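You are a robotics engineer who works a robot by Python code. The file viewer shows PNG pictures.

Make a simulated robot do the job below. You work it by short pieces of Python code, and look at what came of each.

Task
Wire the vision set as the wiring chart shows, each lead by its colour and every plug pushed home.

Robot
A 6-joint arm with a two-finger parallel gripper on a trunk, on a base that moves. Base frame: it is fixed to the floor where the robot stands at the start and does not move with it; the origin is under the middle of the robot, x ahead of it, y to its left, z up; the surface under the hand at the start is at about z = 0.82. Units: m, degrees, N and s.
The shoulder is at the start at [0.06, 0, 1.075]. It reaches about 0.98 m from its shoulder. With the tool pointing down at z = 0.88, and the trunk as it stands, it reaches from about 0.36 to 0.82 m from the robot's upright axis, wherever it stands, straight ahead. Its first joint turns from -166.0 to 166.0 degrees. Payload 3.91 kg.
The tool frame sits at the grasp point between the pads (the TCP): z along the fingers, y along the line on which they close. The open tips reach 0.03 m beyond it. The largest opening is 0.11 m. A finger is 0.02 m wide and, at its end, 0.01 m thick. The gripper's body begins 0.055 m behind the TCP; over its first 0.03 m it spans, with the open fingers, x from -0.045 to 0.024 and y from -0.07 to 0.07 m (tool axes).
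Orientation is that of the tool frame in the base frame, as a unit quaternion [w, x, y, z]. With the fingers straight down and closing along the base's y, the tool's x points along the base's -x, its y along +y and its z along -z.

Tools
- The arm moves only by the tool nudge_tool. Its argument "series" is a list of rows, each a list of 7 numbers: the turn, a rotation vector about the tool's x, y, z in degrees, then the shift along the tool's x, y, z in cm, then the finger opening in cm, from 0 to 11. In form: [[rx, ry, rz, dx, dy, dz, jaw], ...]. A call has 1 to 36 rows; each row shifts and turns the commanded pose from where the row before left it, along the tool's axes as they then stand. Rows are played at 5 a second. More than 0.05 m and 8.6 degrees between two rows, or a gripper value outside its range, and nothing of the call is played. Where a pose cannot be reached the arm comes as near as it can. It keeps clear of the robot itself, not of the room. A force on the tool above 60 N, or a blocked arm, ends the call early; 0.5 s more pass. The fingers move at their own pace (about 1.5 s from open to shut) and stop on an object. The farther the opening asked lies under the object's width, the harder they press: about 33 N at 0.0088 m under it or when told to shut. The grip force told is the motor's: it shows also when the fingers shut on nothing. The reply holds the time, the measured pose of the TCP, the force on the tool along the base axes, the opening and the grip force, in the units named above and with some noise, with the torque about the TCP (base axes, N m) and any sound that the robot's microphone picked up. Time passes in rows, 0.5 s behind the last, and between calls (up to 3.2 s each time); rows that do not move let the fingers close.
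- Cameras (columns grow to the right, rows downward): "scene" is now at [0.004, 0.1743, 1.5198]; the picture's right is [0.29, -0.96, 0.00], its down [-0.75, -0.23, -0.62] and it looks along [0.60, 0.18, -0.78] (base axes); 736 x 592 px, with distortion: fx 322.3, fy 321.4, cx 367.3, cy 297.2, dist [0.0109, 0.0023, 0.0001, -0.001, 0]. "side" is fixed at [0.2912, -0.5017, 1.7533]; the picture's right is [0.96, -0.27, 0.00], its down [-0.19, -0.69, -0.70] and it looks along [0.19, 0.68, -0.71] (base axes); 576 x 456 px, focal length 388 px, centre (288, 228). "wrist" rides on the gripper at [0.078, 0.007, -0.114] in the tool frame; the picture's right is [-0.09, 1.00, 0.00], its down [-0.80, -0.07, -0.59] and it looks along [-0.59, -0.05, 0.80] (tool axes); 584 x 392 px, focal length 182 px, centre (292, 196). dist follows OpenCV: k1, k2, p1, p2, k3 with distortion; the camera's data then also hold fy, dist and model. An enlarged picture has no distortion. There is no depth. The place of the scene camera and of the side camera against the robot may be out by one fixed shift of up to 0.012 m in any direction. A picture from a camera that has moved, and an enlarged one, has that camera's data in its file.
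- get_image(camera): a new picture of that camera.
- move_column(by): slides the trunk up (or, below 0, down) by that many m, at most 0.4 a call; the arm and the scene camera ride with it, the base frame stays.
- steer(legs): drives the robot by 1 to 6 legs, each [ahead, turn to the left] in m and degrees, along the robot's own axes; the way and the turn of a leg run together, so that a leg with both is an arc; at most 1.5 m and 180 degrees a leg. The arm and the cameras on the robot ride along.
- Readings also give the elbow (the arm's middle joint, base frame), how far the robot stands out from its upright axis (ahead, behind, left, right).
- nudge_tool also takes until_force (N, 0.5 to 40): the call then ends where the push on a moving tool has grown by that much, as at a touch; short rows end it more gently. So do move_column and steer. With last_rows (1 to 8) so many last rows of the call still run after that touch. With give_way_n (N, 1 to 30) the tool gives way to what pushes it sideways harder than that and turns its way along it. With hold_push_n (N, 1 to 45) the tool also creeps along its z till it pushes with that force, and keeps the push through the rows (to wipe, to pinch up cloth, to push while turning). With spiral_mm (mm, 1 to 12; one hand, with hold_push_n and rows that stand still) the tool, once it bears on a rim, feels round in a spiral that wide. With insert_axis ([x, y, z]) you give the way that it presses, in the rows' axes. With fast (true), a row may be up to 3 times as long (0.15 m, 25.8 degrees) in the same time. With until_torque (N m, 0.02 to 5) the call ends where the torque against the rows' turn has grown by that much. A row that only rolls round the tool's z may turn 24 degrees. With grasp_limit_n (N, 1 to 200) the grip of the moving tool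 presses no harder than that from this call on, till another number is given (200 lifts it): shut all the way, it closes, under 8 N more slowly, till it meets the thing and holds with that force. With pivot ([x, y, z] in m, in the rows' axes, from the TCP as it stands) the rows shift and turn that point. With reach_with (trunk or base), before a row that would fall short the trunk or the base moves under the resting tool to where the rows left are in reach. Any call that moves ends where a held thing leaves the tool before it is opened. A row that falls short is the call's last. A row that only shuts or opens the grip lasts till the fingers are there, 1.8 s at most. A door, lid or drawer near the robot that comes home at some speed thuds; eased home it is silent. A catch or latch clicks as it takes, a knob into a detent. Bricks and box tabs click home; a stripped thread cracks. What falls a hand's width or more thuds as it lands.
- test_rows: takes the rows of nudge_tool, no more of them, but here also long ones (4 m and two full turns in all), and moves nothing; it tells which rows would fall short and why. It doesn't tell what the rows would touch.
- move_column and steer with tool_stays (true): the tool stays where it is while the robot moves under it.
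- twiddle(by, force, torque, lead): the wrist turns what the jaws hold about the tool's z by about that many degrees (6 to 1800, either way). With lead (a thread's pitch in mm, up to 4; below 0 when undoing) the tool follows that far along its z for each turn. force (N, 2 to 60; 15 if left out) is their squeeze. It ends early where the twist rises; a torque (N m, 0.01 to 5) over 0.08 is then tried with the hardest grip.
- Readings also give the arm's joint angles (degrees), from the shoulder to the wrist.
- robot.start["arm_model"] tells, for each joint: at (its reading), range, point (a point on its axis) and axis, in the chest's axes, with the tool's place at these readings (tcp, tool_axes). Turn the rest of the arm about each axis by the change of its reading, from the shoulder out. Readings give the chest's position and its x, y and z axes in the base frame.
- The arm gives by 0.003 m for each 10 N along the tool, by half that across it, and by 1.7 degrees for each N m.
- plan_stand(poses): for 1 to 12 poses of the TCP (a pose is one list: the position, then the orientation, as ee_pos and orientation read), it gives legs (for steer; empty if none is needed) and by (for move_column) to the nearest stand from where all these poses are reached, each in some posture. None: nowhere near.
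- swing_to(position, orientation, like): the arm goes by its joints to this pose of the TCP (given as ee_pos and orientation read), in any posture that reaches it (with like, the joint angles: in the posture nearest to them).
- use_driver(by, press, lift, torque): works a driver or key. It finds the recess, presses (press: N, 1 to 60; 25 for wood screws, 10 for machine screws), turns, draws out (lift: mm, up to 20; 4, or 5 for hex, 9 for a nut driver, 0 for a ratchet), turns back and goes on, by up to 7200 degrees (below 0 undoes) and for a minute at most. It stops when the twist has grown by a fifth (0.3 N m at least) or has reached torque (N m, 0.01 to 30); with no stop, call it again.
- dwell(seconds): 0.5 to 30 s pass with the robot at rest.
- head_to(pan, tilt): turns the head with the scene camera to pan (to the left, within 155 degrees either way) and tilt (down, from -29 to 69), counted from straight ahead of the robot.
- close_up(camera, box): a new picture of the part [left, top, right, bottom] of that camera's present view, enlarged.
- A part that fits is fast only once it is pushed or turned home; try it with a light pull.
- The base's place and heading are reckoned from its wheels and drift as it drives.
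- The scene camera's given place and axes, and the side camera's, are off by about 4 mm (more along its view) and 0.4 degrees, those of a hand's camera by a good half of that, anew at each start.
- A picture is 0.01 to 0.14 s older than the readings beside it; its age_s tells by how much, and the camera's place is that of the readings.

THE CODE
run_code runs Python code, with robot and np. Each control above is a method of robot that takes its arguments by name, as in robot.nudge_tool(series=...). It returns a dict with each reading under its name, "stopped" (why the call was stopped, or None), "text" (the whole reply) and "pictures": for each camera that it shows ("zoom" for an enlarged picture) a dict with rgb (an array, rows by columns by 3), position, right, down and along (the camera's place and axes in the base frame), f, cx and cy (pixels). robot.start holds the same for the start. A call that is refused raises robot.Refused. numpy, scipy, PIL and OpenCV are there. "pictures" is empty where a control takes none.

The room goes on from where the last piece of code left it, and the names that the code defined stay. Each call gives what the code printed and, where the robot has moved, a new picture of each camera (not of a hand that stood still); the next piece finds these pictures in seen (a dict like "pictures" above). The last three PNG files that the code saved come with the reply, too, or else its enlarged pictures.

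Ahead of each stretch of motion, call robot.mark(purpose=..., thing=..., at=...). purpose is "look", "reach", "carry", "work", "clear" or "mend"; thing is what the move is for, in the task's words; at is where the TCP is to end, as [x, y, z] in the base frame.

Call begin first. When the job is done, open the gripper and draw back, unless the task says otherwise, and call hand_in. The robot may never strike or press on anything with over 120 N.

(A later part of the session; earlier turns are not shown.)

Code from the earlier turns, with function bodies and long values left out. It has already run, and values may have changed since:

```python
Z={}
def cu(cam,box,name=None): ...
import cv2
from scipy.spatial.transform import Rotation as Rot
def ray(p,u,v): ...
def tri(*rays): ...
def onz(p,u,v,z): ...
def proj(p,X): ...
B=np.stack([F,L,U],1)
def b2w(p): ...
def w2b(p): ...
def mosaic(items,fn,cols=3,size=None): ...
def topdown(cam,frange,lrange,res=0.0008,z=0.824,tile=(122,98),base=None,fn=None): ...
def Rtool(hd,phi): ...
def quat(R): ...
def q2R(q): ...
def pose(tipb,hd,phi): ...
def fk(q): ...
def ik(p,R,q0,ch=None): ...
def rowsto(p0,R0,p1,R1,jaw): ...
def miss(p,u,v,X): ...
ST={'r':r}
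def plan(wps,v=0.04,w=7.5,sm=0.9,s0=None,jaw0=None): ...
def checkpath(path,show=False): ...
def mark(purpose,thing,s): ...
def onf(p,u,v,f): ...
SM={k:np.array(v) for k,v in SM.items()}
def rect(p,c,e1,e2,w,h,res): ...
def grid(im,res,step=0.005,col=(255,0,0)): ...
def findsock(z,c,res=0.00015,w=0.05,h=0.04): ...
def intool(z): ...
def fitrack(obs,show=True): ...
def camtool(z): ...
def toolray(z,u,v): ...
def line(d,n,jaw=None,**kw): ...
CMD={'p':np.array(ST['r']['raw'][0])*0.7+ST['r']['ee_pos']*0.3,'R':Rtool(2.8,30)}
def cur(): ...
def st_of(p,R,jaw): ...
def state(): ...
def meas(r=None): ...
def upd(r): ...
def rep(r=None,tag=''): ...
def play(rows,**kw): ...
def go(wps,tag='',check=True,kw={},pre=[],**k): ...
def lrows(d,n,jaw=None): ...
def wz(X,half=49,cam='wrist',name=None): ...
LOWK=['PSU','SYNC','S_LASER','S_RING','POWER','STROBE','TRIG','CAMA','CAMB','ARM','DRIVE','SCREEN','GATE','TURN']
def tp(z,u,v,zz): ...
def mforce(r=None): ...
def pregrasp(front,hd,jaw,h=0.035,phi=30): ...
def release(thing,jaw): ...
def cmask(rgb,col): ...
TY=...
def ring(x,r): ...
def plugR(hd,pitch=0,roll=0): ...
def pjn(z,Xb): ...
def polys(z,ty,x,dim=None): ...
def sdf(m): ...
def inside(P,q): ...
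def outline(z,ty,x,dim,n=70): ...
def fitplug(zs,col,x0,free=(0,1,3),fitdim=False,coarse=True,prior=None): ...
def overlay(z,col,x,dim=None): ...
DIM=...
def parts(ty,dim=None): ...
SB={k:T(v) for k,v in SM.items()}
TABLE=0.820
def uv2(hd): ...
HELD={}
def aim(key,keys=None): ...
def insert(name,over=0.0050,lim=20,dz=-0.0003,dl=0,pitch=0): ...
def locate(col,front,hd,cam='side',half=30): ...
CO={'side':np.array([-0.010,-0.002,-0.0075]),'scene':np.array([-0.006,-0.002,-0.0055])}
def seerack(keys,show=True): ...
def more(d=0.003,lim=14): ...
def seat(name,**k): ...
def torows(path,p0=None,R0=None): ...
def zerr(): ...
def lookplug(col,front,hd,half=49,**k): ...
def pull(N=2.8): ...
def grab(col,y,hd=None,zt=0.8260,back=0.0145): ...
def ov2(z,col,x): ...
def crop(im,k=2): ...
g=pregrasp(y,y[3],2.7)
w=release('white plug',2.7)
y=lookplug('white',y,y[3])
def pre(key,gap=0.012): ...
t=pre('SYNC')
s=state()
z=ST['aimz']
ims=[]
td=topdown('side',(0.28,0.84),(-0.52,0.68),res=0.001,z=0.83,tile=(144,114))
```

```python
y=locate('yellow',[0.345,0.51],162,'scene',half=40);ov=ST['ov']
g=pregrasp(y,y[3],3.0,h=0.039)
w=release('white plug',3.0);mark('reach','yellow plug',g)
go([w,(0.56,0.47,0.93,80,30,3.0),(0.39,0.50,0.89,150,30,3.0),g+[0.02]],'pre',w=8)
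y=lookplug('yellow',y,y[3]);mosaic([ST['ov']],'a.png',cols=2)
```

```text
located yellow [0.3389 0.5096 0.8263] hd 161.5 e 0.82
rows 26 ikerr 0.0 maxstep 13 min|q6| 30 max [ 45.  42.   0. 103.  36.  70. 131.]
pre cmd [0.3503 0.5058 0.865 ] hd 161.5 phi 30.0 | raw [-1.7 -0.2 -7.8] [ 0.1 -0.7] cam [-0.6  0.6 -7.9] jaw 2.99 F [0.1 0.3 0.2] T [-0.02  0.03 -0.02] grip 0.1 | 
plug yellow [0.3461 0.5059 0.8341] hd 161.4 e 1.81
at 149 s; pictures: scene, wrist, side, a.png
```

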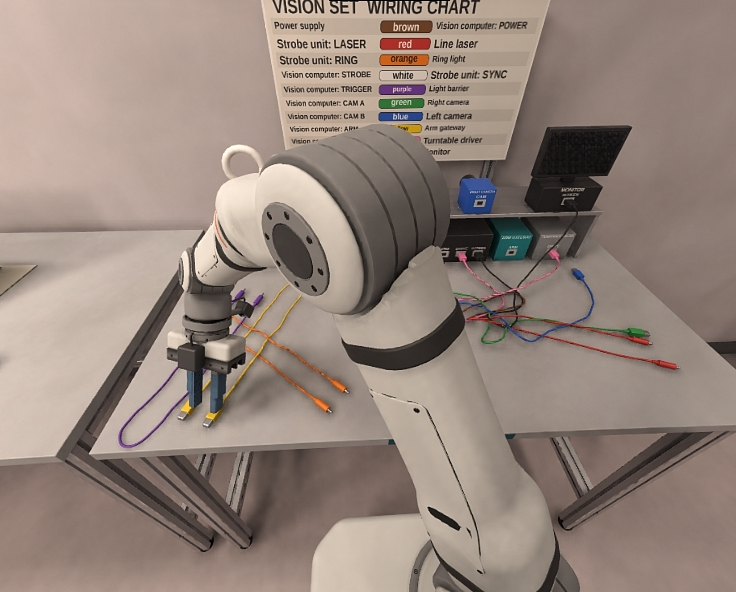

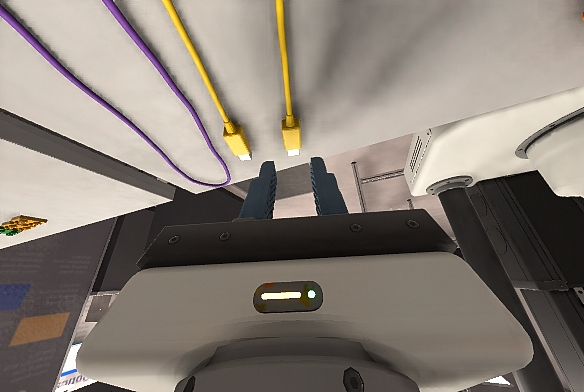

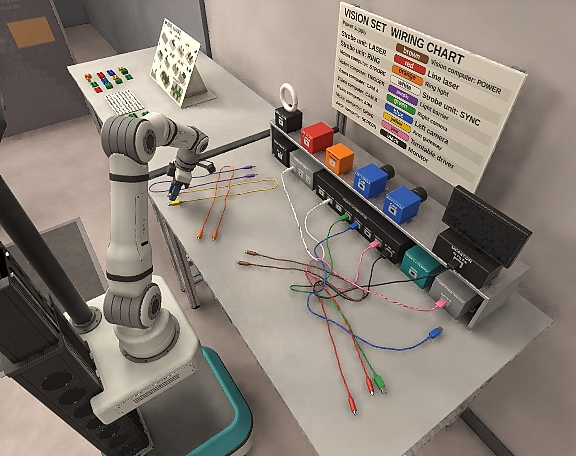

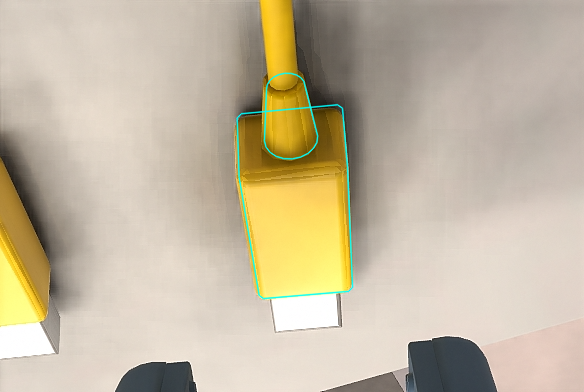

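```python
Rerr=B@Rot.from_rotvec([-0.0065,-0.009,0]).as_matrix()@B.T
CMD['R']=Rerr@CMD['R'];CMD['p']=np.array(ST['r']['ee_pos'])*0.6+ST['cam'][0]*0.4
for k in SB:
    SB[k]=np.array([0.7958 if k in LOWK else 0.7978,SM[k][1]-0.003-0.008*(SM[k][1]+0.1),0.8510 if k in LOWK else 1.0020])
rep()
y=lookplug('yellow',y,y[3]);y[2]=0.826
def grab(col,y,hd=None,zt=0.8260,back=0.0145,phi=30):
    hd=y[3] if hd is None else hd;s=state();hd+=360*np.round((ST['hd']-hd)/360);z0=zt;zt=zt-zerr()
    c=y[:3]-uv2(y[3])*back;g=[c[0],c[1],zt,hd,phi,s[5]]
    mark('reach',col+' plug',g)
    go([[c[0],c[1],zt+0.018,hd,phi,s[5]],g],'down',v=0.014,sm=0.7,check=False)
    fz=ST['r']['wrist_force'][2];hi=state()[2]+zerr()-z0
    dz=max(0,fz-2)*0.00025 if fz>2 else -max(0,hi-0.0003)
    play((lrows((0,0,dz),1,0) if abs(dz)>1e-4 else [])+lrows((0,0,0),2,0));rep(tag='grip')
    s=state();z=wz(s[:3]);zz=s[2]+zerr()
    if fz>2 or mforce()[2]>1.5: zz=0.8251
    zz=max(zz,0.8251)
    x0=np.r_[s[:2]+uv2(hd)[:2]*back,s[2]+TABLE+DIM[TY[col]][2]/2-zz,hd,0,0]
    yy,d,e=fitplug([z],col,x0,free=(0,1),coarse=False);y3,_,e3=fitplug([z],col,yy,free=(0,1,2),coarse=False)
    Rp=plugR(hd);HELD.update(col=col,off=Rp.T@(yy[:3]-s[:3]),z=z,ov=ov2(z,col,yy),phi=s[4])
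    print('held',np.round(HELD['off']*1e3,1),'e %.2f'%e,'free z',np.round(Rp.T@(y3[:3]-s[:3])*1e3,1),'e %.2f'%e3)
def showaim():
    s=state();x=np.r_[s[:3]+plugR(s[3])@HELD['off'],s[3],0,0];z=ST['aimz'];im=ov2(z,HELD['col'],x);u,v=proj(z,b2w(ST['S']))
    cv2.drawMarker(im,(int(u),int(v)),(255,255,0),cv2.MARKER_CROSS,10,1);mosaic([crop(HELD['ov'],1.5),crop(im,1.5),crop(z['rgb'],1.5)],'a.png',cols=3)
grab('yellow',y)
t=pre('ARM');s=state();mark('carry','yellow plug to Vision computer ARM',t)
go([(s[0]+0.005,s[1]-0.002,0.875,s[3]-4,30,0,0.02),(0.43,0.44,0.97,112,30,0),(0.56,0.24,0.985,48,30,0),(0.675,0.04,0.92,2,30,0),(t[0]-0.022,t[1],t[2]+0.012,-1,30,0,0.022),t+[0.015]],'carry',v=0.032,w=7.8)
aim('ARM');showaim()
```

```text
cmd [0.349  0.506  0.8572] hd 161.5 phi 29.4 | raw [-0.4 -0.3  0. ] [ 0.1 -0.1] cam [ 0.8  0.5 -0.1] jaw 2.99 F [0.1 0.3 0.2] T [-0.02  0.03 -0.02] grip 0.1 | 
plug yellow [0.345  0.5058 0.8263] hd 161.4 e 1.01
down cmd [0.3588 0.5012 0.826 ] hd 161.4 phi 30.0 | raw [1.  0.5 1.8] [ 0.1 -0.1] cam [0.  0.6 2.7] jaw 2.99 F [ 0.4 -0.3  0.2] T [ 0.01 -0.    0.02] grip 0.0 | 
grip cmd [0.3588 0.5012 0.8242] hd 161.4 phi 30.0 | raw [ 0.8 -0.1  2.4] [ 0.1 -0.1] cam [-1.   0.7  3.1] jaw 1.47 F [-0.3 -0.4 -0.2] T [0.02 0.   0.02] grip 32.6 | mean force: [0.01, 0.33, -0.4]
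held [16.4 -0.  -0.6] e 1.88 free z [12.4  0.2  2.4] e 1.14
rows 33 ikerr 0.0 maxstep 7 min|q6| 24 max [ 44.  30.   0. 116.  34.  69. 134.]
carry cmd [ 0.7547 -0.0029  0.8516] hd -0.0 phi 30.0 | raw [ 1.  -1.5 -0.4] [-0.2 -0.2] cam [2.3 0.6 0.8] jaw 1.47 F [ 0.3 -0.3  0. ] T [ 0.02  0.   -0.03] grip 33.4 | 
seen ['POWER', 'TRIG', 'GATE']
socket ARM [ 0.7947 -0.0031  0.8511] shift [-1.1 -0.2  0.1] yaw 0.28 roll -0.19 res 0.8
plug slip [ 3.1 -0.   0. ] pitch 1.9 e 0.98
at 158 s; pictures: scene, wrist, side, a.png
```

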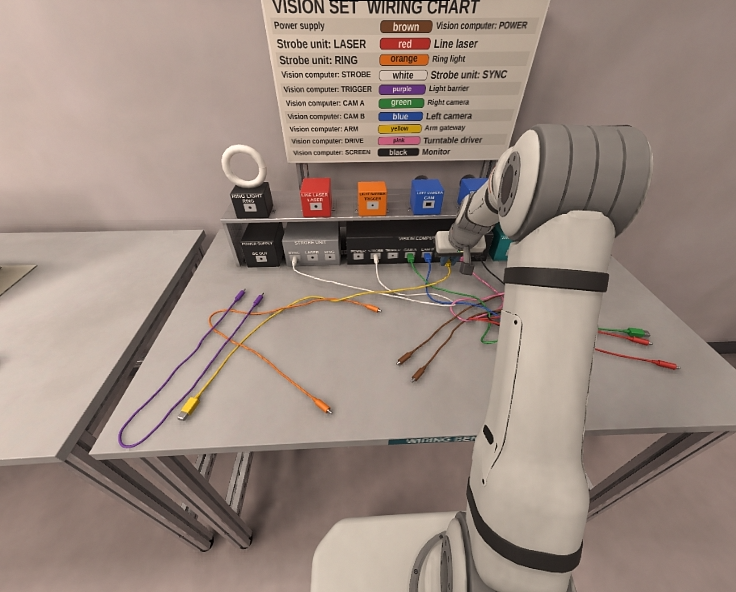

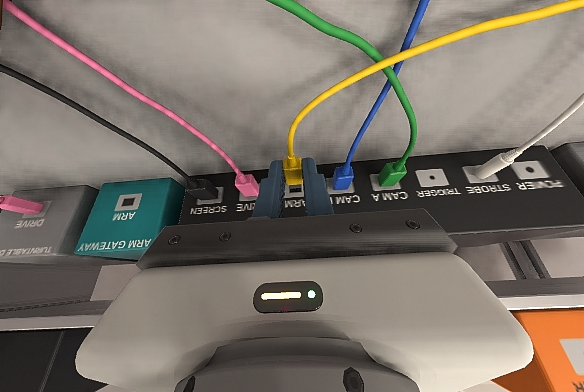

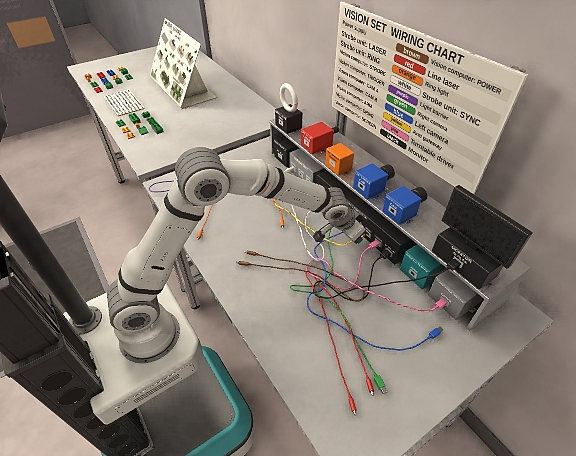

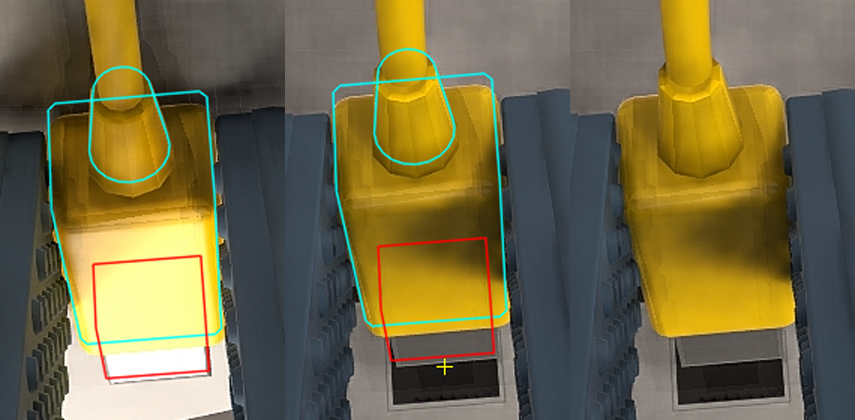

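```python
def refit(zoff=None):
    s=state();o=HELD['off'].copy()
    if zoff is not None: o[2]=zoff
    x=np.r_[s[:3]+plugR(s[3])@o,s[3],0,0];y,d,e=fitplug([ST['aimz']],HELD['col'],x,free=(0,1),coarse=False)
    HELD['off']=plugR(s[3]).T@(y[:3]-s[:3]);ST['lat']=HELD['off'][1];print('refit',np.round(HELD['off']*1e3,1),'e %.2f'%e)
refit(-0.0003);showaim()
print(seat('Vision computer ARM',dz=-0.0005,over=0.008))
td=topdown('scene',(0.28,0.84),(-0.1,0.7),res=0.0008,z=0.828)
mosaic([td],'td.png')
```

```text
refit [18.4 -0.  -0.3] e 1.10
push cmd [ 0.7842 -0.0031  0.8509] hd 0.3 phi 30.0 | raw [-4.6 -1.1 -0.7] [-0.3 -0.9] cam [-3.2  0.5  0.2] jaw 1.46 F [-9.5 -2.   0. ] T [-0.04  0.27 -0.1 ] grip 32.4 | heard: snap
depth vs home 3.8 mm snap True
pull cmd [ 0.7791 -0.0031  0.8509] hd 0.3 phi 30.0 | raw [-0.2 -2.1  0.1] [-0. -0.] cam [ 1.3  0.  -0.5] jaw 1.46 F [3.7 0.6 0.4] T [-0.02 -0.07 -0.01] grip 33.3 | mean force: [1.85, 0.5, -0.12]
pull force [ 1.9 -0.1 -0.1]
True
at 162 s; pictures: scene, wrist, side, a.png, td.png
```

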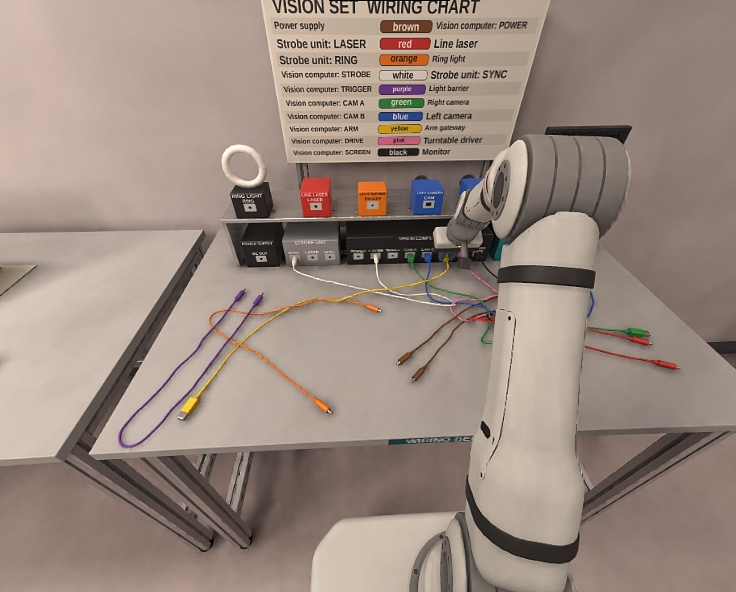

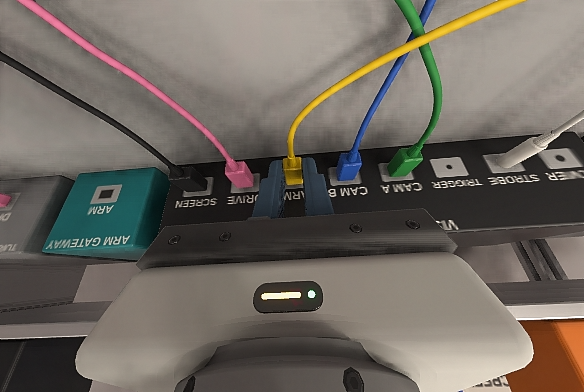

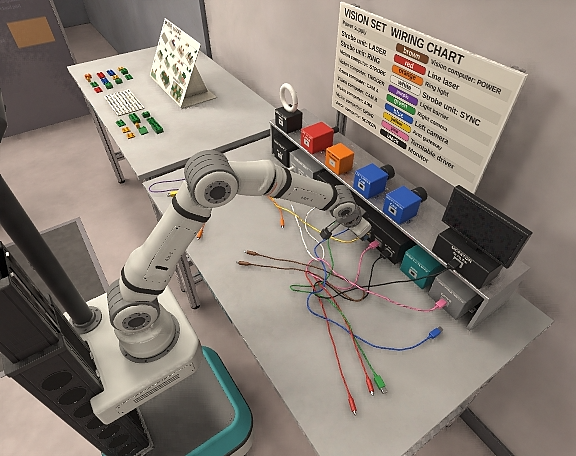

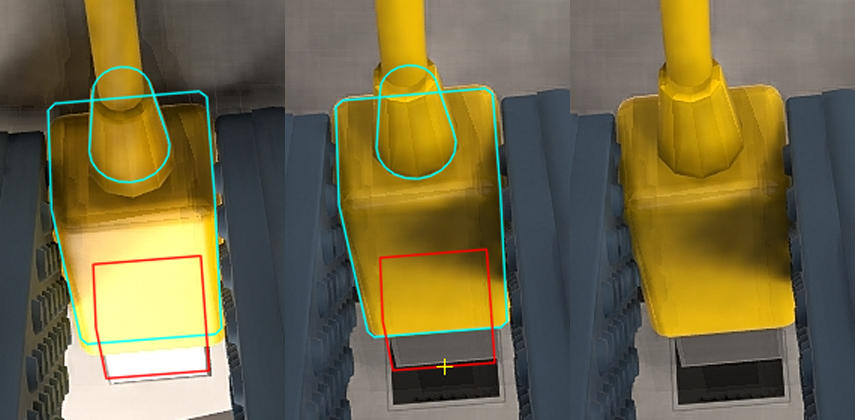

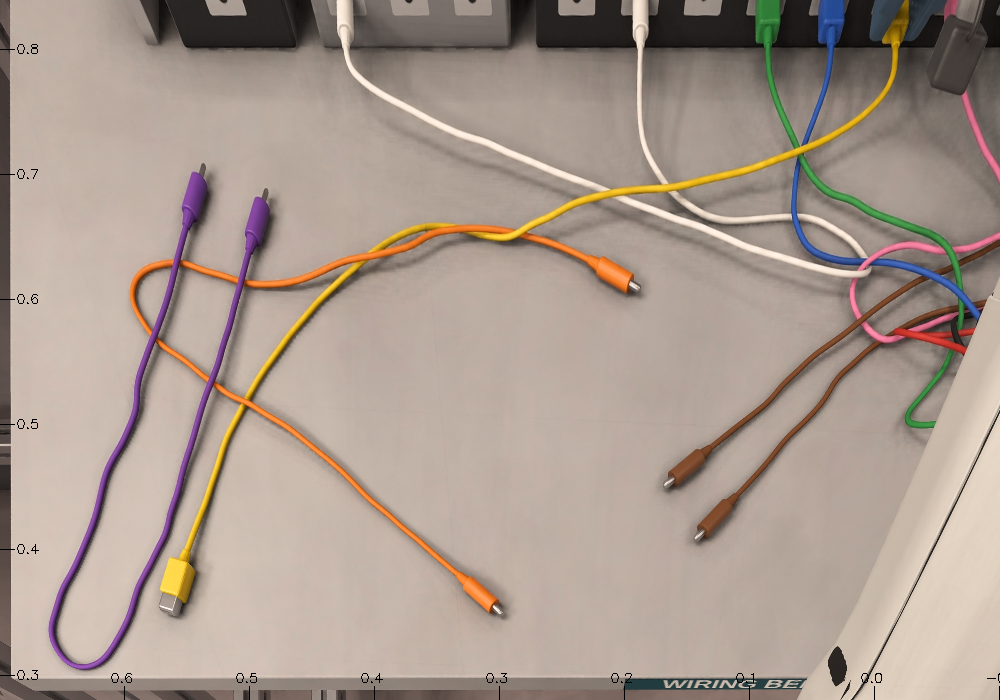

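```python
y=locate('orange',[0.355,0.305],-131,'scene',half=40);ov=ST['ov']
for hd in (-131,-125,-120,-115):
    g=pregrasp(y,y[3],2.8,h=0.0);q,e=ik(*pose(g[:3],hd,30),[-40,20,0,110,0,70,160]);print(hd,np.round(q),round(e,1))
g=pregrasp(y,y[3],3.0);g[3]=-121
s=state();w=[s[0]-0.02,s[1],s[2]+0.03,s[3],s[4],3.0,0.02]
wps=[w,(0.60,0.16,0.95,-45,30,3.0),(0.42,0.30,0.90,-108,30,3.0),g+[0.02]]
path=plan(wps,jaw0=3.0);checkpath(path)
rows=torows(np.vstack([path,[[*g[:2],0.826,*g[3:]]]]));print(robot.test_rows(series=rows)['text'])
```

```text
located orange [0.3474 0.303  0.826 ] hd -131.7 e 0.17
-131 [-40.  20.   0. 118.  -3.  72. 172.] 11.6
-125 [-43.  20.   0. 118.  -6.  71. 172.] 0.0
-120 [-44.  20.   0. 119.  -8.  71. 169.] 0.0
-115 [-45.  19.   0. 119. -10.  70. 167.] 0.0
rows 23 ikerr 0.0 maxstep 21 min|q6| 27 max [ 44.  32.   0. 117.  35.  80. 169.]
every row is in reach
at 162 s; pictures: scene, wrist, side, 635_zoom.png
```

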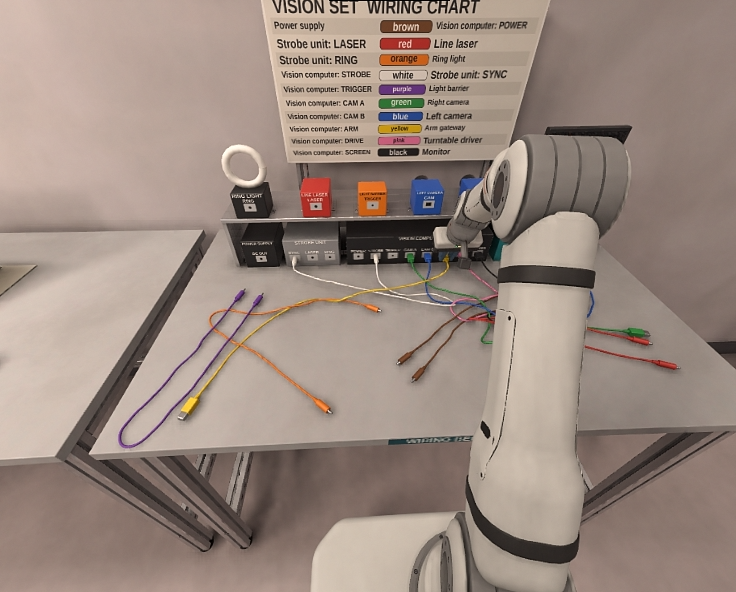

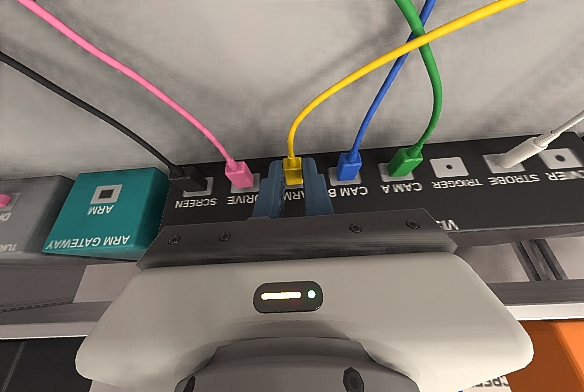

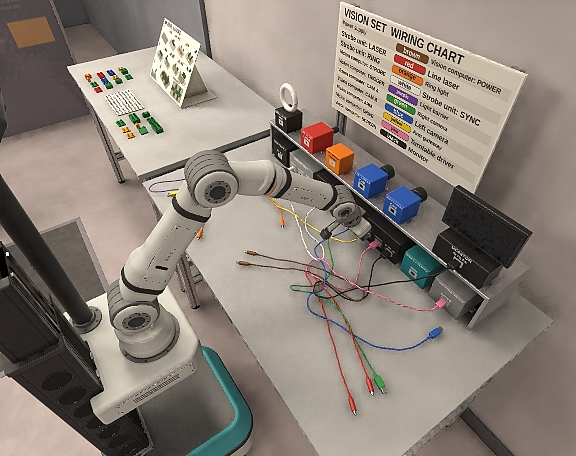

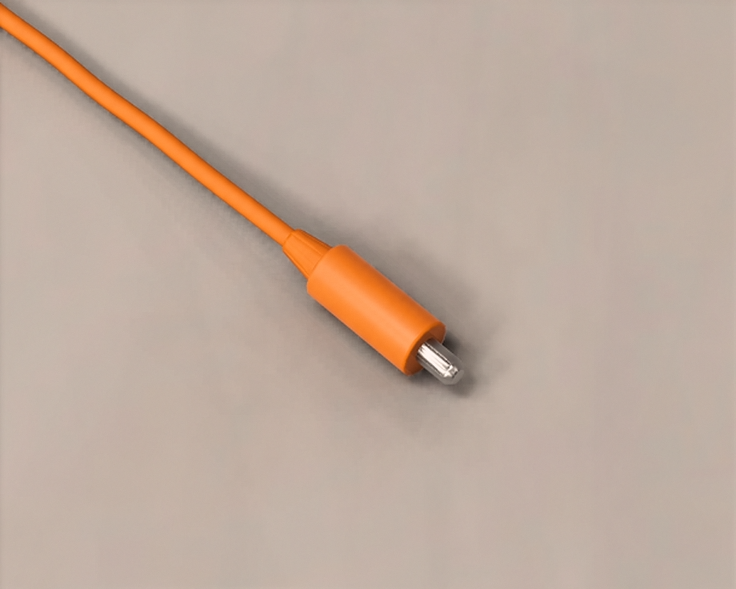

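```python
g[3]=-122
w=release('yellow plug',3.0);mark('reach','orange plug',g)
go([w,(0.62,0.14,0.95,-35,30,3.0),(0.42,0.30,0.90,-108,30,3.0),g+[0.02]],'pre',w=6.8)
y=lookplug('orange',y,y[3]);mosaic([ov2(ST['z'],'orange',y)],'a.png',cols=2);print(ST['r']['joint angles'])
```

```text
rows 24 ikerr 0.0 maxstep 20 min|q6| 27 max [ 44.  32.   0. 117.  36.  80. 169.]
pre cmd [0.3554 0.312  0.861 ] hd -122.0 phi 30.0 | raw [-0.6  0.2 -1.2] [-0.2 -0.2] cam [ 0.5 -0.5  1. ] jaw 3.02 F [ 0.1 -0.3 -0.8] T [0.01 0.02 0.03] grip 0.0 | 
plug orange [0.3521 0.303  0.8263] hd -131.6 e 0.33
[-43.6, 16.2, 0.0, 116.9, -7.2, 76.1, 169.8]
at 168 s; pictures: scene, wrist, side, a.png
```

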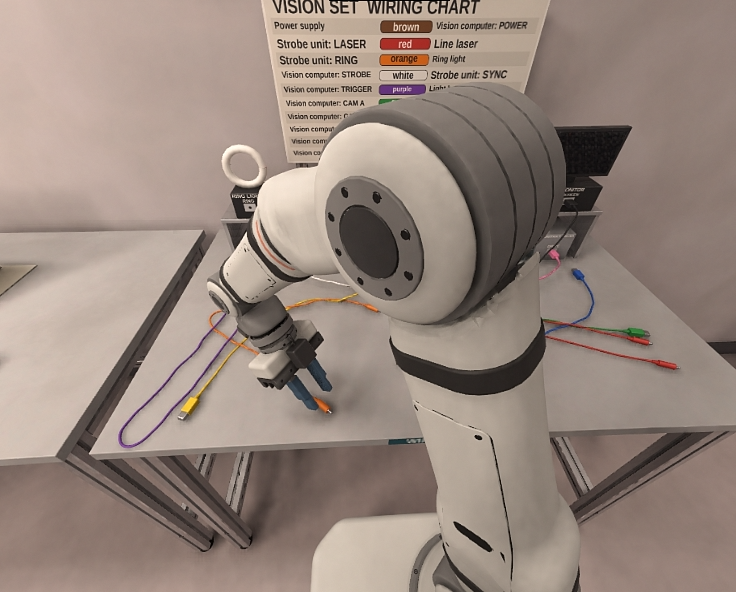

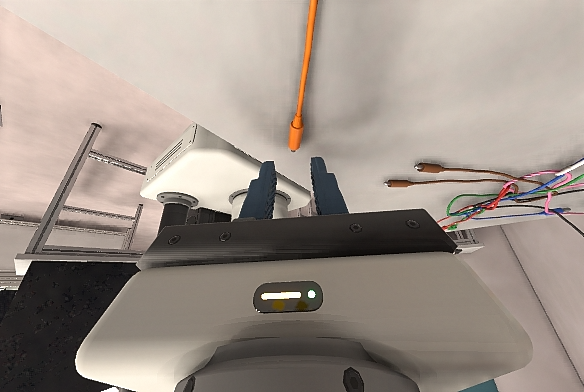

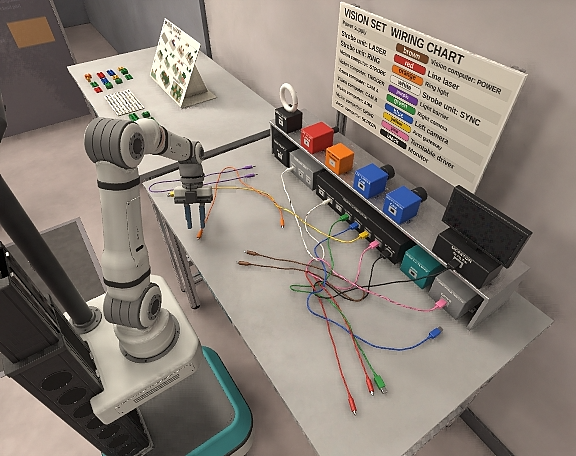

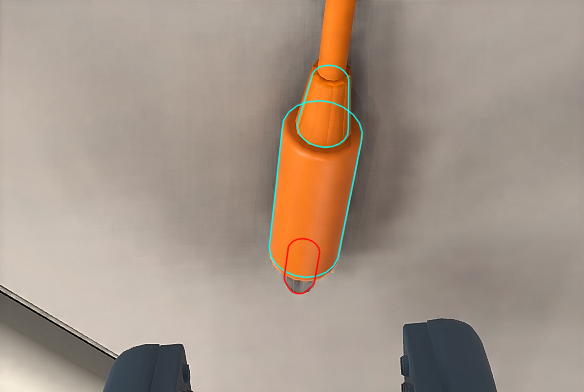

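```python
grab('orange',y,hd=-122)
t=pre('S_RING');s=state();mark('carry','orange plug to Strobe unit RING',t)
go([(s[0]+0.003,s[1]-0.002,0.87,s[3]+4,30,0,0.02),(0.51,0.29,0.93,-80,30,0),(0.67,0.30,0.91,-25,30,0),(t[0]-0.022,t[1],t[2]+0.012,-3,30,0,0.022),t+[0.015]],'carry',v=0.03,w=7)
aim('S_RING');showaim()
```

```text
down cmd [0.3618 0.3139 0.8263] hd -122.0 phi 30.0 | raw [ 1.  -1.1  0.4] [ 0. -0.] cam [ 1.4 -1.5  1.2] jaw 3.02 F [-0.3  1.1  0.4] T [-0.02  0.03  0.02] grip 0.0 | 
grip cmd [0.3618 0.3139 0.8256] hd -122.0 phi 30.0 | raw [ 1.  -1.1  1. ] [ 0. -0.] cam [ 1.4 -1.5  2. ] jaw 1.04 F [-0.1  0.8 -0.5] T [-0.03  0.03 -0.02] grip 32.9 | mean force: [-0.01, 0.11, -0.24]
held [15.9 -0.2 -1. ] e 1.80 free z [13.8  0.   0.5] e 1.74
rows 24 ikerr 0.0 maxstep 8 min|q6| 30 max [ 43.  34.   0. 117.  36.  79. 170.]
carry cmd [0.7579 0.3163 0.852 ] hd -0.0 phi 30.0 | raw [ 1.6 -1.8 -3. ] [-0.1 -0.4] cam [ 2.4  0.5 -1.6] jaw 1.04 F [0.2 1.  0.6] T [ 0.01 -0.    0.02] grip 33.1 | 
seen ['PSU', 'S_LASER', 'S_RING', 'POWER', 'TRIG', 'RINGL']
socket S_RING [0.7942 0.3156 0.8528] shift [-1.6 -0.7  1.8] yaw 0.36 roll -0.20 res 1.7
plug slip [2.  0.2 0. ] pitch 4.2 e 0.86
at 176 s; pictures: scene, wrist, side, a.png
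```

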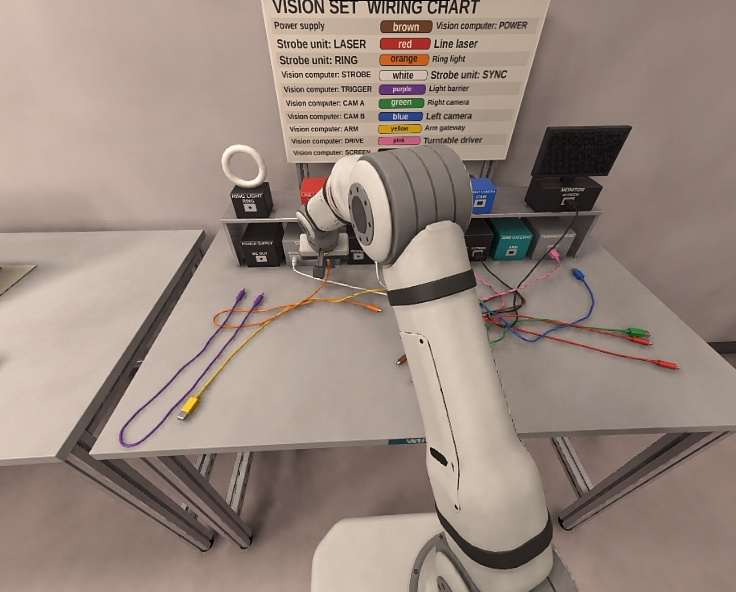

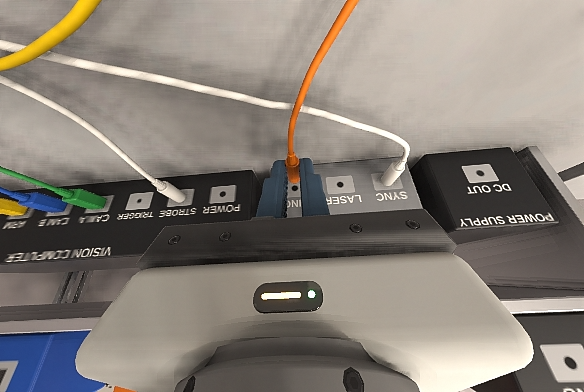

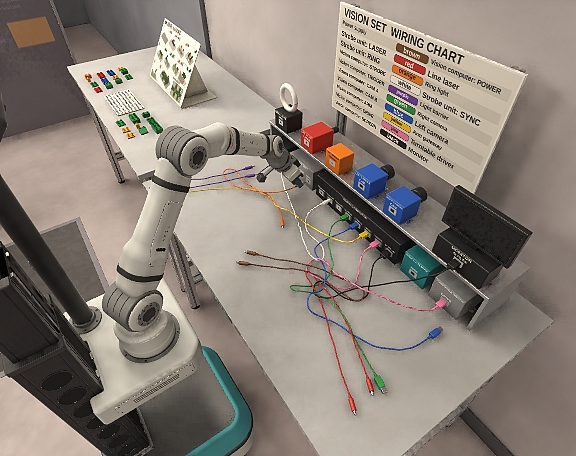

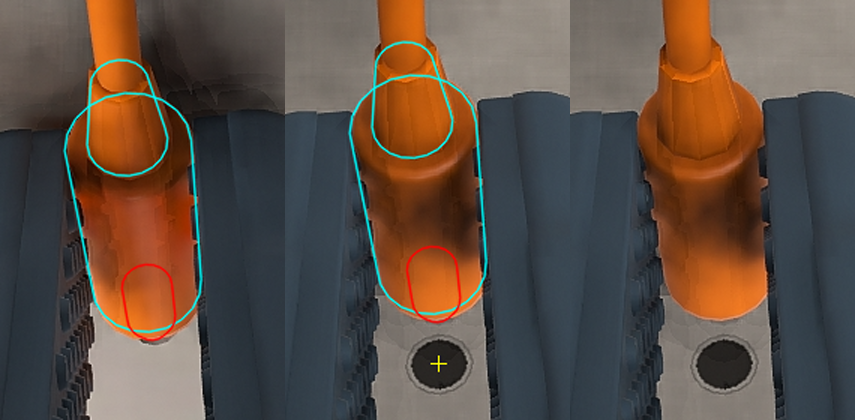

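```python
HELD['off']=np.array([0.0162,0.0,-0.0006]);ST['lat']=0.0
ok=seat('Strobe unit RING',dz=-0.0004);print(ok)
td=topdown('scene',(0.28,0.84),(0.15,0.7),res=0.0008,z=0.828)
mosaic([td,ST['seat']],'td.png',cols=2)
```

```text
push cmd [0.7852 0.3156 0.853 ] hd 0.4 phi 30.0 | raw [-4.6 -1.7 -0.6] [ 0.  -0.9] cam [-2.8 -1.3  0.7] jaw 1.04 F [-11.6   0.6   0.7] T [ 0.04  0.29 -0.01] grip 32.6 | heard: snap
depth vs home 3.1 mm snap True
pull cmd [0.7789 0.3155 0.853 ] hd 0.4 phi 30.0 | raw [ 1.7 -1.7 -0.8] [-0.  -0.1] cam [ 2.4 -0.2 -1.7] jaw 1.04 F [ 3.  -0.5 -0.5] T [-0.01 -0.05  0.  ] grip 33.3 | mean force: [3.66, 1.44, -1.88]
pull force [ 3.9  0.2 -1.9]
True
at 181 s; pictures: scene, wrist, side, td.png
```

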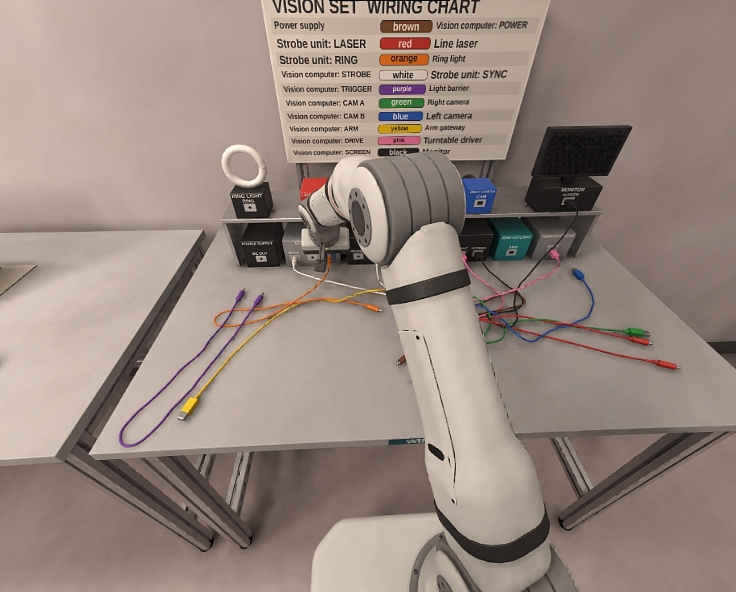

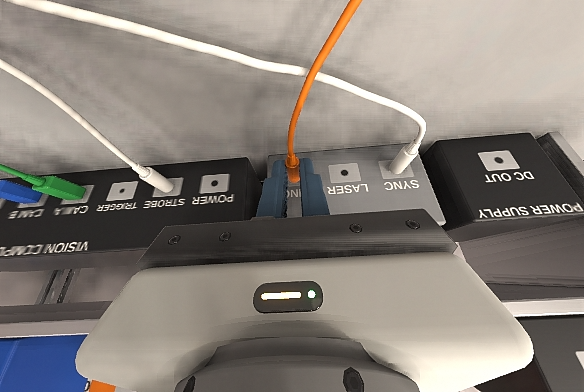

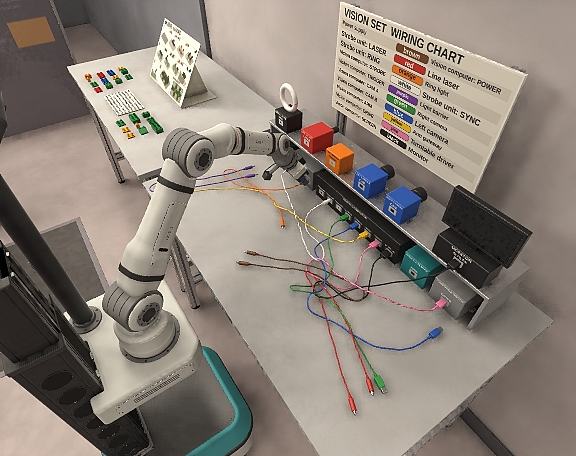

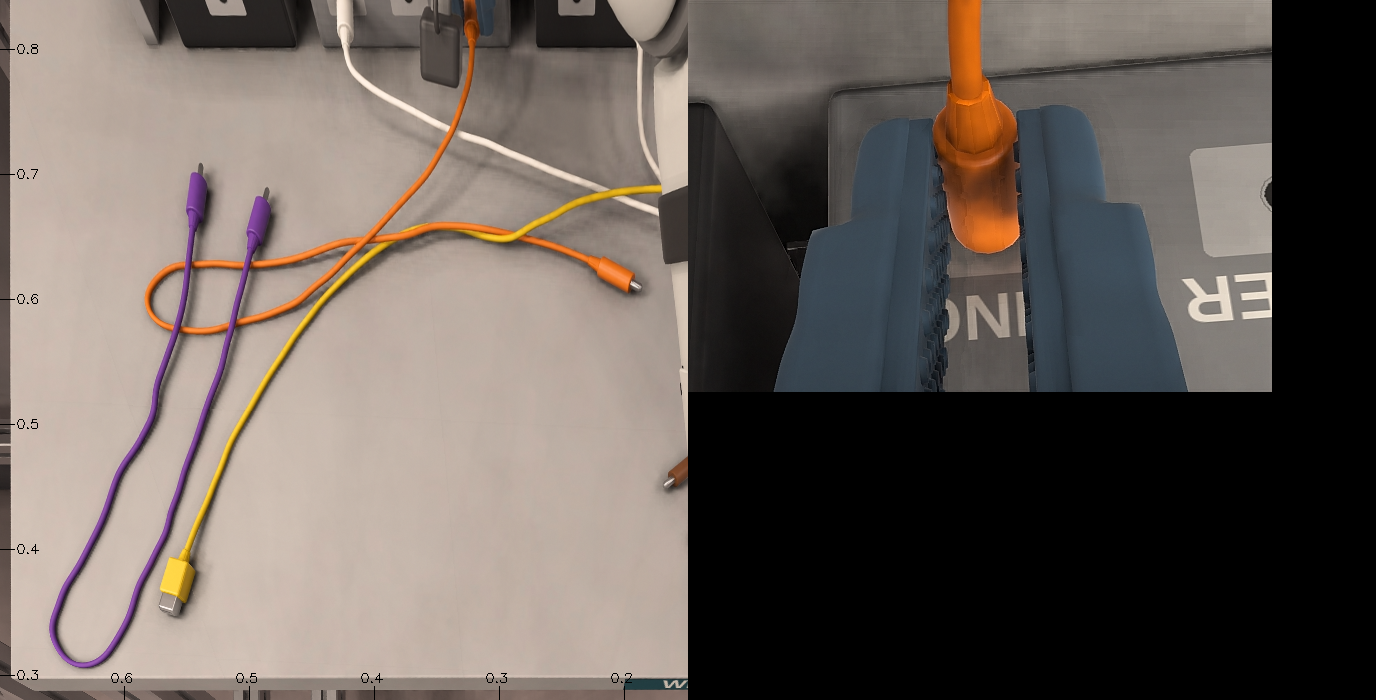

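```python
a=cu('scene',[470,190,610,340]);b=cu('side',[300,225,470,335]);Z['ta']=a;Z['tb']=b
mosaic([a['rgb'],b['rgb']],'a.png',cols=2)
```

```text
at 181 s; pictures: a.png
```

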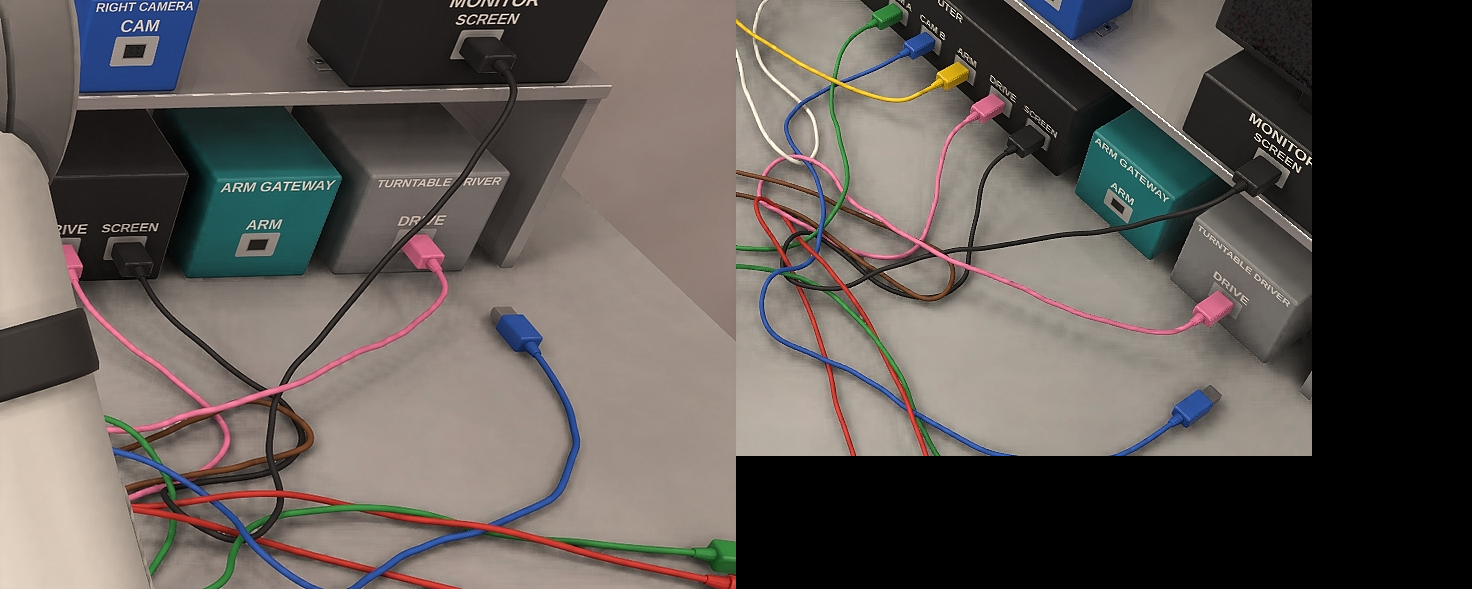

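```python
def curve3(za,pa,zb,pb):
    pb=np.array(pb,float);t=np.linspace(0,len(pb)-1,200);q=np.c_[np.interp(t,range(len(pb)),pb[:,0]),np.interp(t,range(len(pb)),pb[:,1])]
    rb=[(o+b2w([-0.004,0,-0.001]),d) for o,d in (ray(zb,*u) for u in q)]
    for uv in pa:
        ra=ray(za,*uv);c=[tri(ra,r_) for r_ in rb];i=np.argmin([x[1][0] for x in c]);print(w2b(c[i][0])+CO['scene'],round(c[i][1][0],4))
curve3(Z['ta'],[(505,70),(513,100),(480,160),(420,230),(360,292),(305,355),(280,390),(270,440)],Z['tb'],[(503,182),(470,208),(400,226),(300,240),(215,250),(160,266),(120,288)])
y=locate('yellow',[0.357,0.56],165,'scene',half=40)
g=pregrasp(y,y[3],2.7)
w=release('orange plug',2.7);mark('reach','yellow plug',g)
go([w,(0.57,0.45,0.93,80,30,2.7),(0.40,0.545,0.89,152,30,2.7),g+[0.02]],'pre',w=8)
y=lookplug('yellow',y,y[3]);mosaic([ov2(ST['z'],'yellow',y)],'a.png',cols=2)
```

```text
[ 0.7578 -0.2939  1.0042] 0.0001
[ 0.7373 -0.2923  0.9945] 0.0002
[ 0.7096 -0.2678  0.9693] 0.0001
[ 0.6876 -0.2332  0.9343] 0.0003
[ 0.6703 -0.1999  0.9005] 0.0002
[ 0.6458 -0.1648  0.8706] 0.0001
[ 0.6323 -0.1486  0.8542] 0.0001
[ 0.5988 -0.1329  0.8428] 0.0002
located yellow [0.3551 0.5577 0.8263] hd 163.1 e 0.76
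rows 26 ikerr 0.0 maxstep 13 min|q6| 28 max [ 47.  36.   0. 101.  35.  72. 128.]
pre cmd [0.3666 0.5542 0.861 ] hd 163.1 phi 30.0 | raw [ 0.4 -2.1  0.9] [-0.2  0. ] cam [-0.4 -2.6  2.3] jaw 2.73 F [-0.2 -0.3 -0.1] T [-0.01 -0.03  0.01] grip 0.0 | 
plug yellow [0.3577 0.5558 0.8248] hd 163.3 e 2.11
at 188 s; pictures: scene, wrist, side, a.png
```

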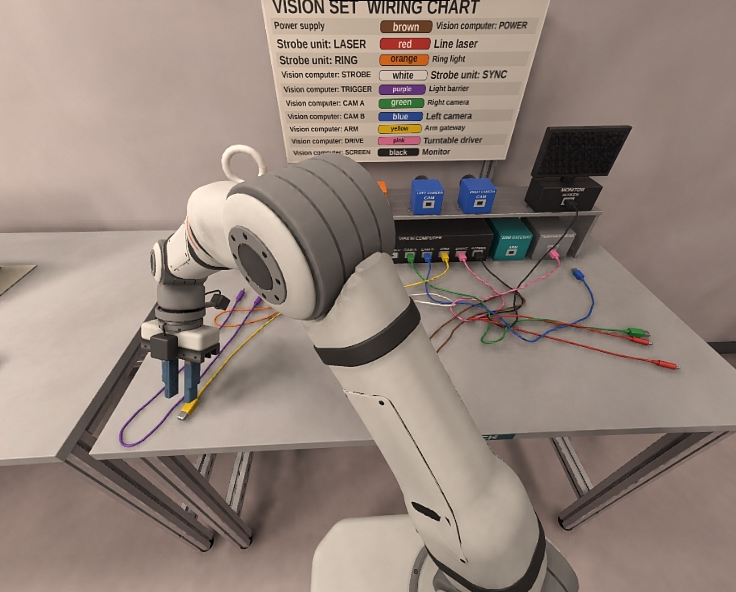

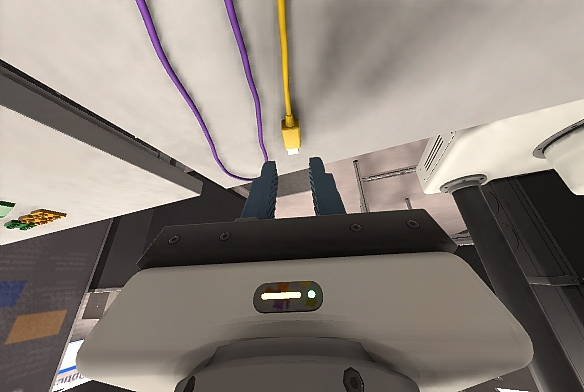

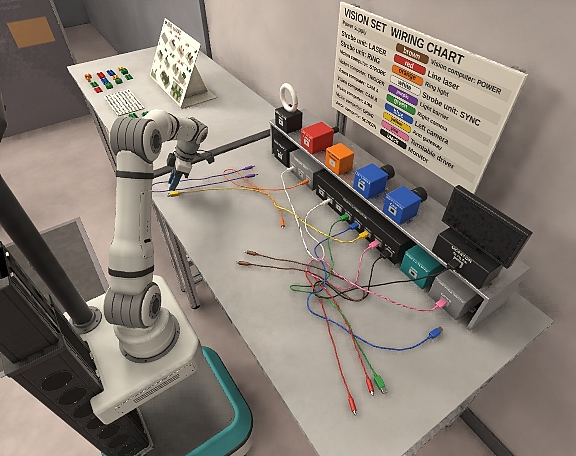

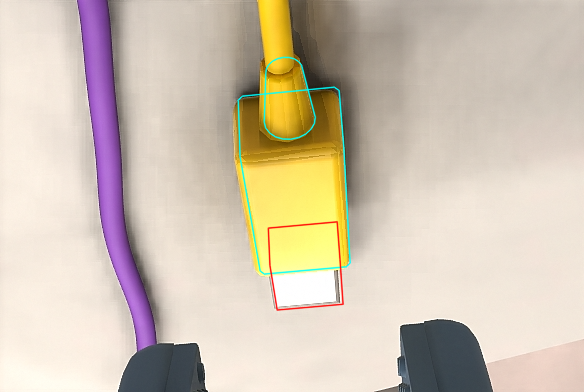

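```python
y[:2]+=uv2(y[3]+90)[:2]*-0.0004
grab('yellow',y,back=0.0135)
t=pre('GATE');s=state();mark('carry','yellow plug to Arm gateway',t)
go([(s[0]+0.005,s[1]-0.004,0.875,s[3]-4,30,0,0.02),(0.42,0.42,0.95,115,30,0),(0.50,0.17,0.965,55,30,0),(0.665,-0.06,0.945,3,30,0),(0.73,-0.17,0.89,-2,30,0,0.025),(t[0]-0.012,t[1],t[2]+0.008,0,30,0,0.018),t+[0.012]],'carry',v=0.036,w=8.2)
aim('GATE');showaim()
```

```text
down cmd [0.3707 0.5523 0.8245] hd 163.3 phi 30.0 | raw [-0.5  0.4  0.9] [-0.1  0. ] cam [-1.3  0.4  1.4] jaw 2.73 F [-0.1 -0.6  1. ] T [-0.02  0.04  0.02] grip 0.0 | 
grip cmd [0.3707 0.5523 0.8245] hd 163.3 phi 30.0 | raw [-0.4  0.6  0.9] [-0.2  0. ] cam [-1.1  0.6  1.4] jaw 1.48 F [-0.7  0.4  0.9] T [ 0.02  0.02 -0.01] grip 33.4 | mean force: [-0.11, 0.28, 0.83]
held [10.9 -0.2  0.6] e 2.02 free z [6.6 0.2 3.6] e 0.87
rows 35 ikerr 0.0 maxstep 7 min|q6| 35 max [ 47.  39.   0. 125.  36.  71. 130.]
carry cmd [ 0.7602 -0.1956  0.8504] hd -0.0 phi 30.0 | raw [-2.3 -1.4 -0.7] [0.1 0.1] cam [ 0.9  0.1 -0.8] jaw 1.48 F [-0.6  0.5 -0.5] T [0.   0.01 0.  ] grip 32.7 | 
seen ['GATE']
socket GATE [ 0.7959 -0.1953  0.853 ] shift [0.1 0.2 2. ] yaw -0.00 roll 0.00 res 0.4
plug slip [1.2 0.2 0. ] pitch 0.7 e 0.55
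at 198 s; pictures: scene, wrist, side, a.png
```

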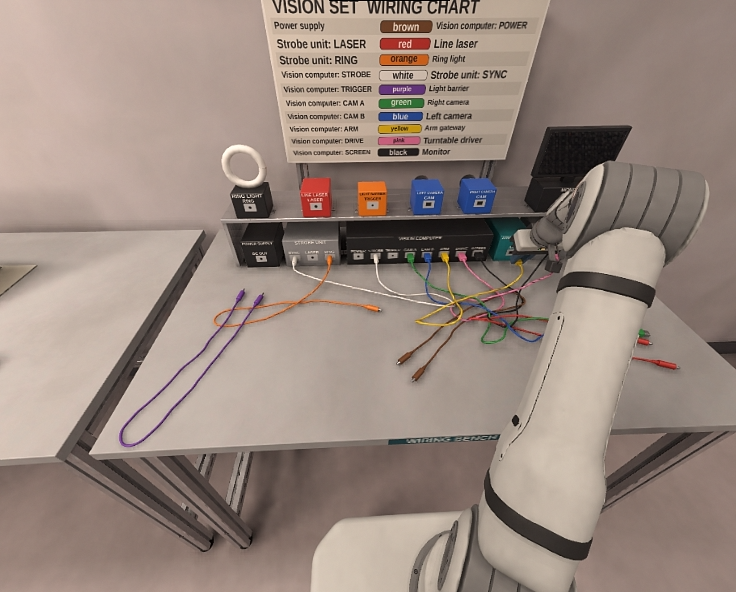

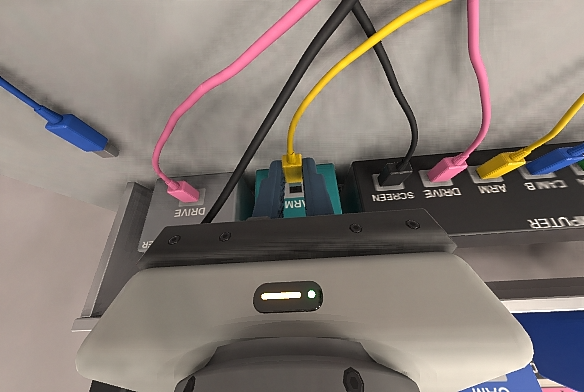

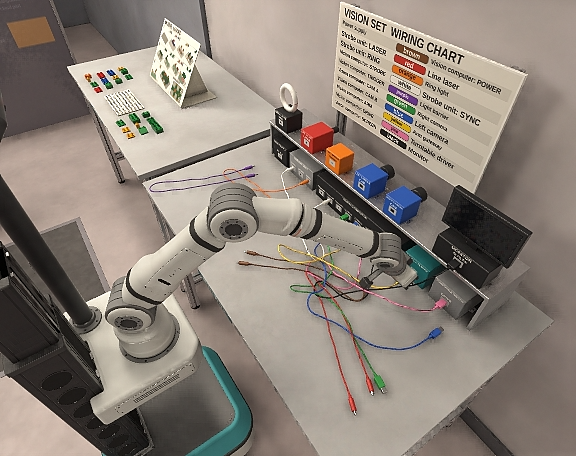

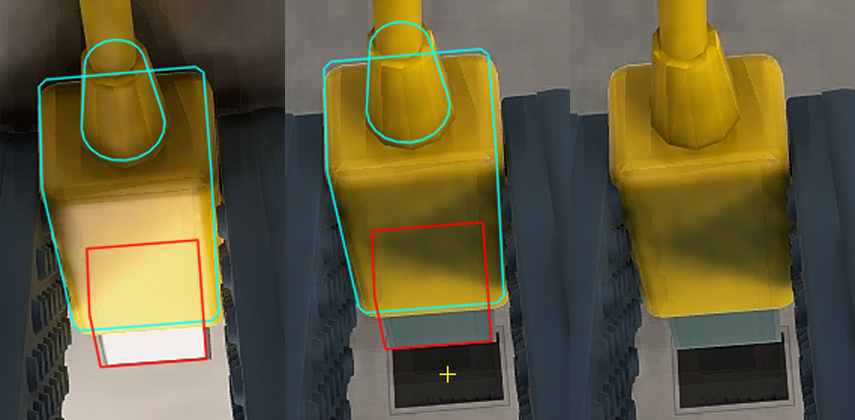

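```python
refit(0.0006)
print(seat('Arm gateway ARM',dz=-0.0006,over=0.0085))
td=topdown('side',(0.28,0.84),(-0.52,0.3),res=0.001,z=0.83,tile=(144,114))
mosaic([td],'td.png');mosaic([ST['seat']],'a.png')
```

```text
refit [11.9  0.   0.6] e 0.88
push cmd [ 0.7925 -0.1953  0.8518] hd -0.0 phi 30.0 | raw [-6.3 -2.4 -3.1] [-0.4 -1. ] cam [-4.7 -0.4 -1.8] jaw 1.47 F [-12.9  -2.1  -2. ] T [-0.11  0.34 -0.08] grip 33.1 | heard: snap
depth vs home 2.7 mm snap True
pull cmd [ 0.7853 -0.1953  0.8518] hd -0.0 phi 30.0 | raw [ 1.4 -2.6 -2.9] [-0.4 -0.1] cam [ 2.1 -1.  -2.2] jaw 1.47 F [ 3.6 -4.1 -3.6] T [-0.13  0.03 -0.15] grip 32.8 | mean force: [4.25, -1.92, -3.08]
pull force [ 3.4 -3.2 -3.1]
True
at 203 s; pictures: scene, wrist, side, td.png, a.png
```

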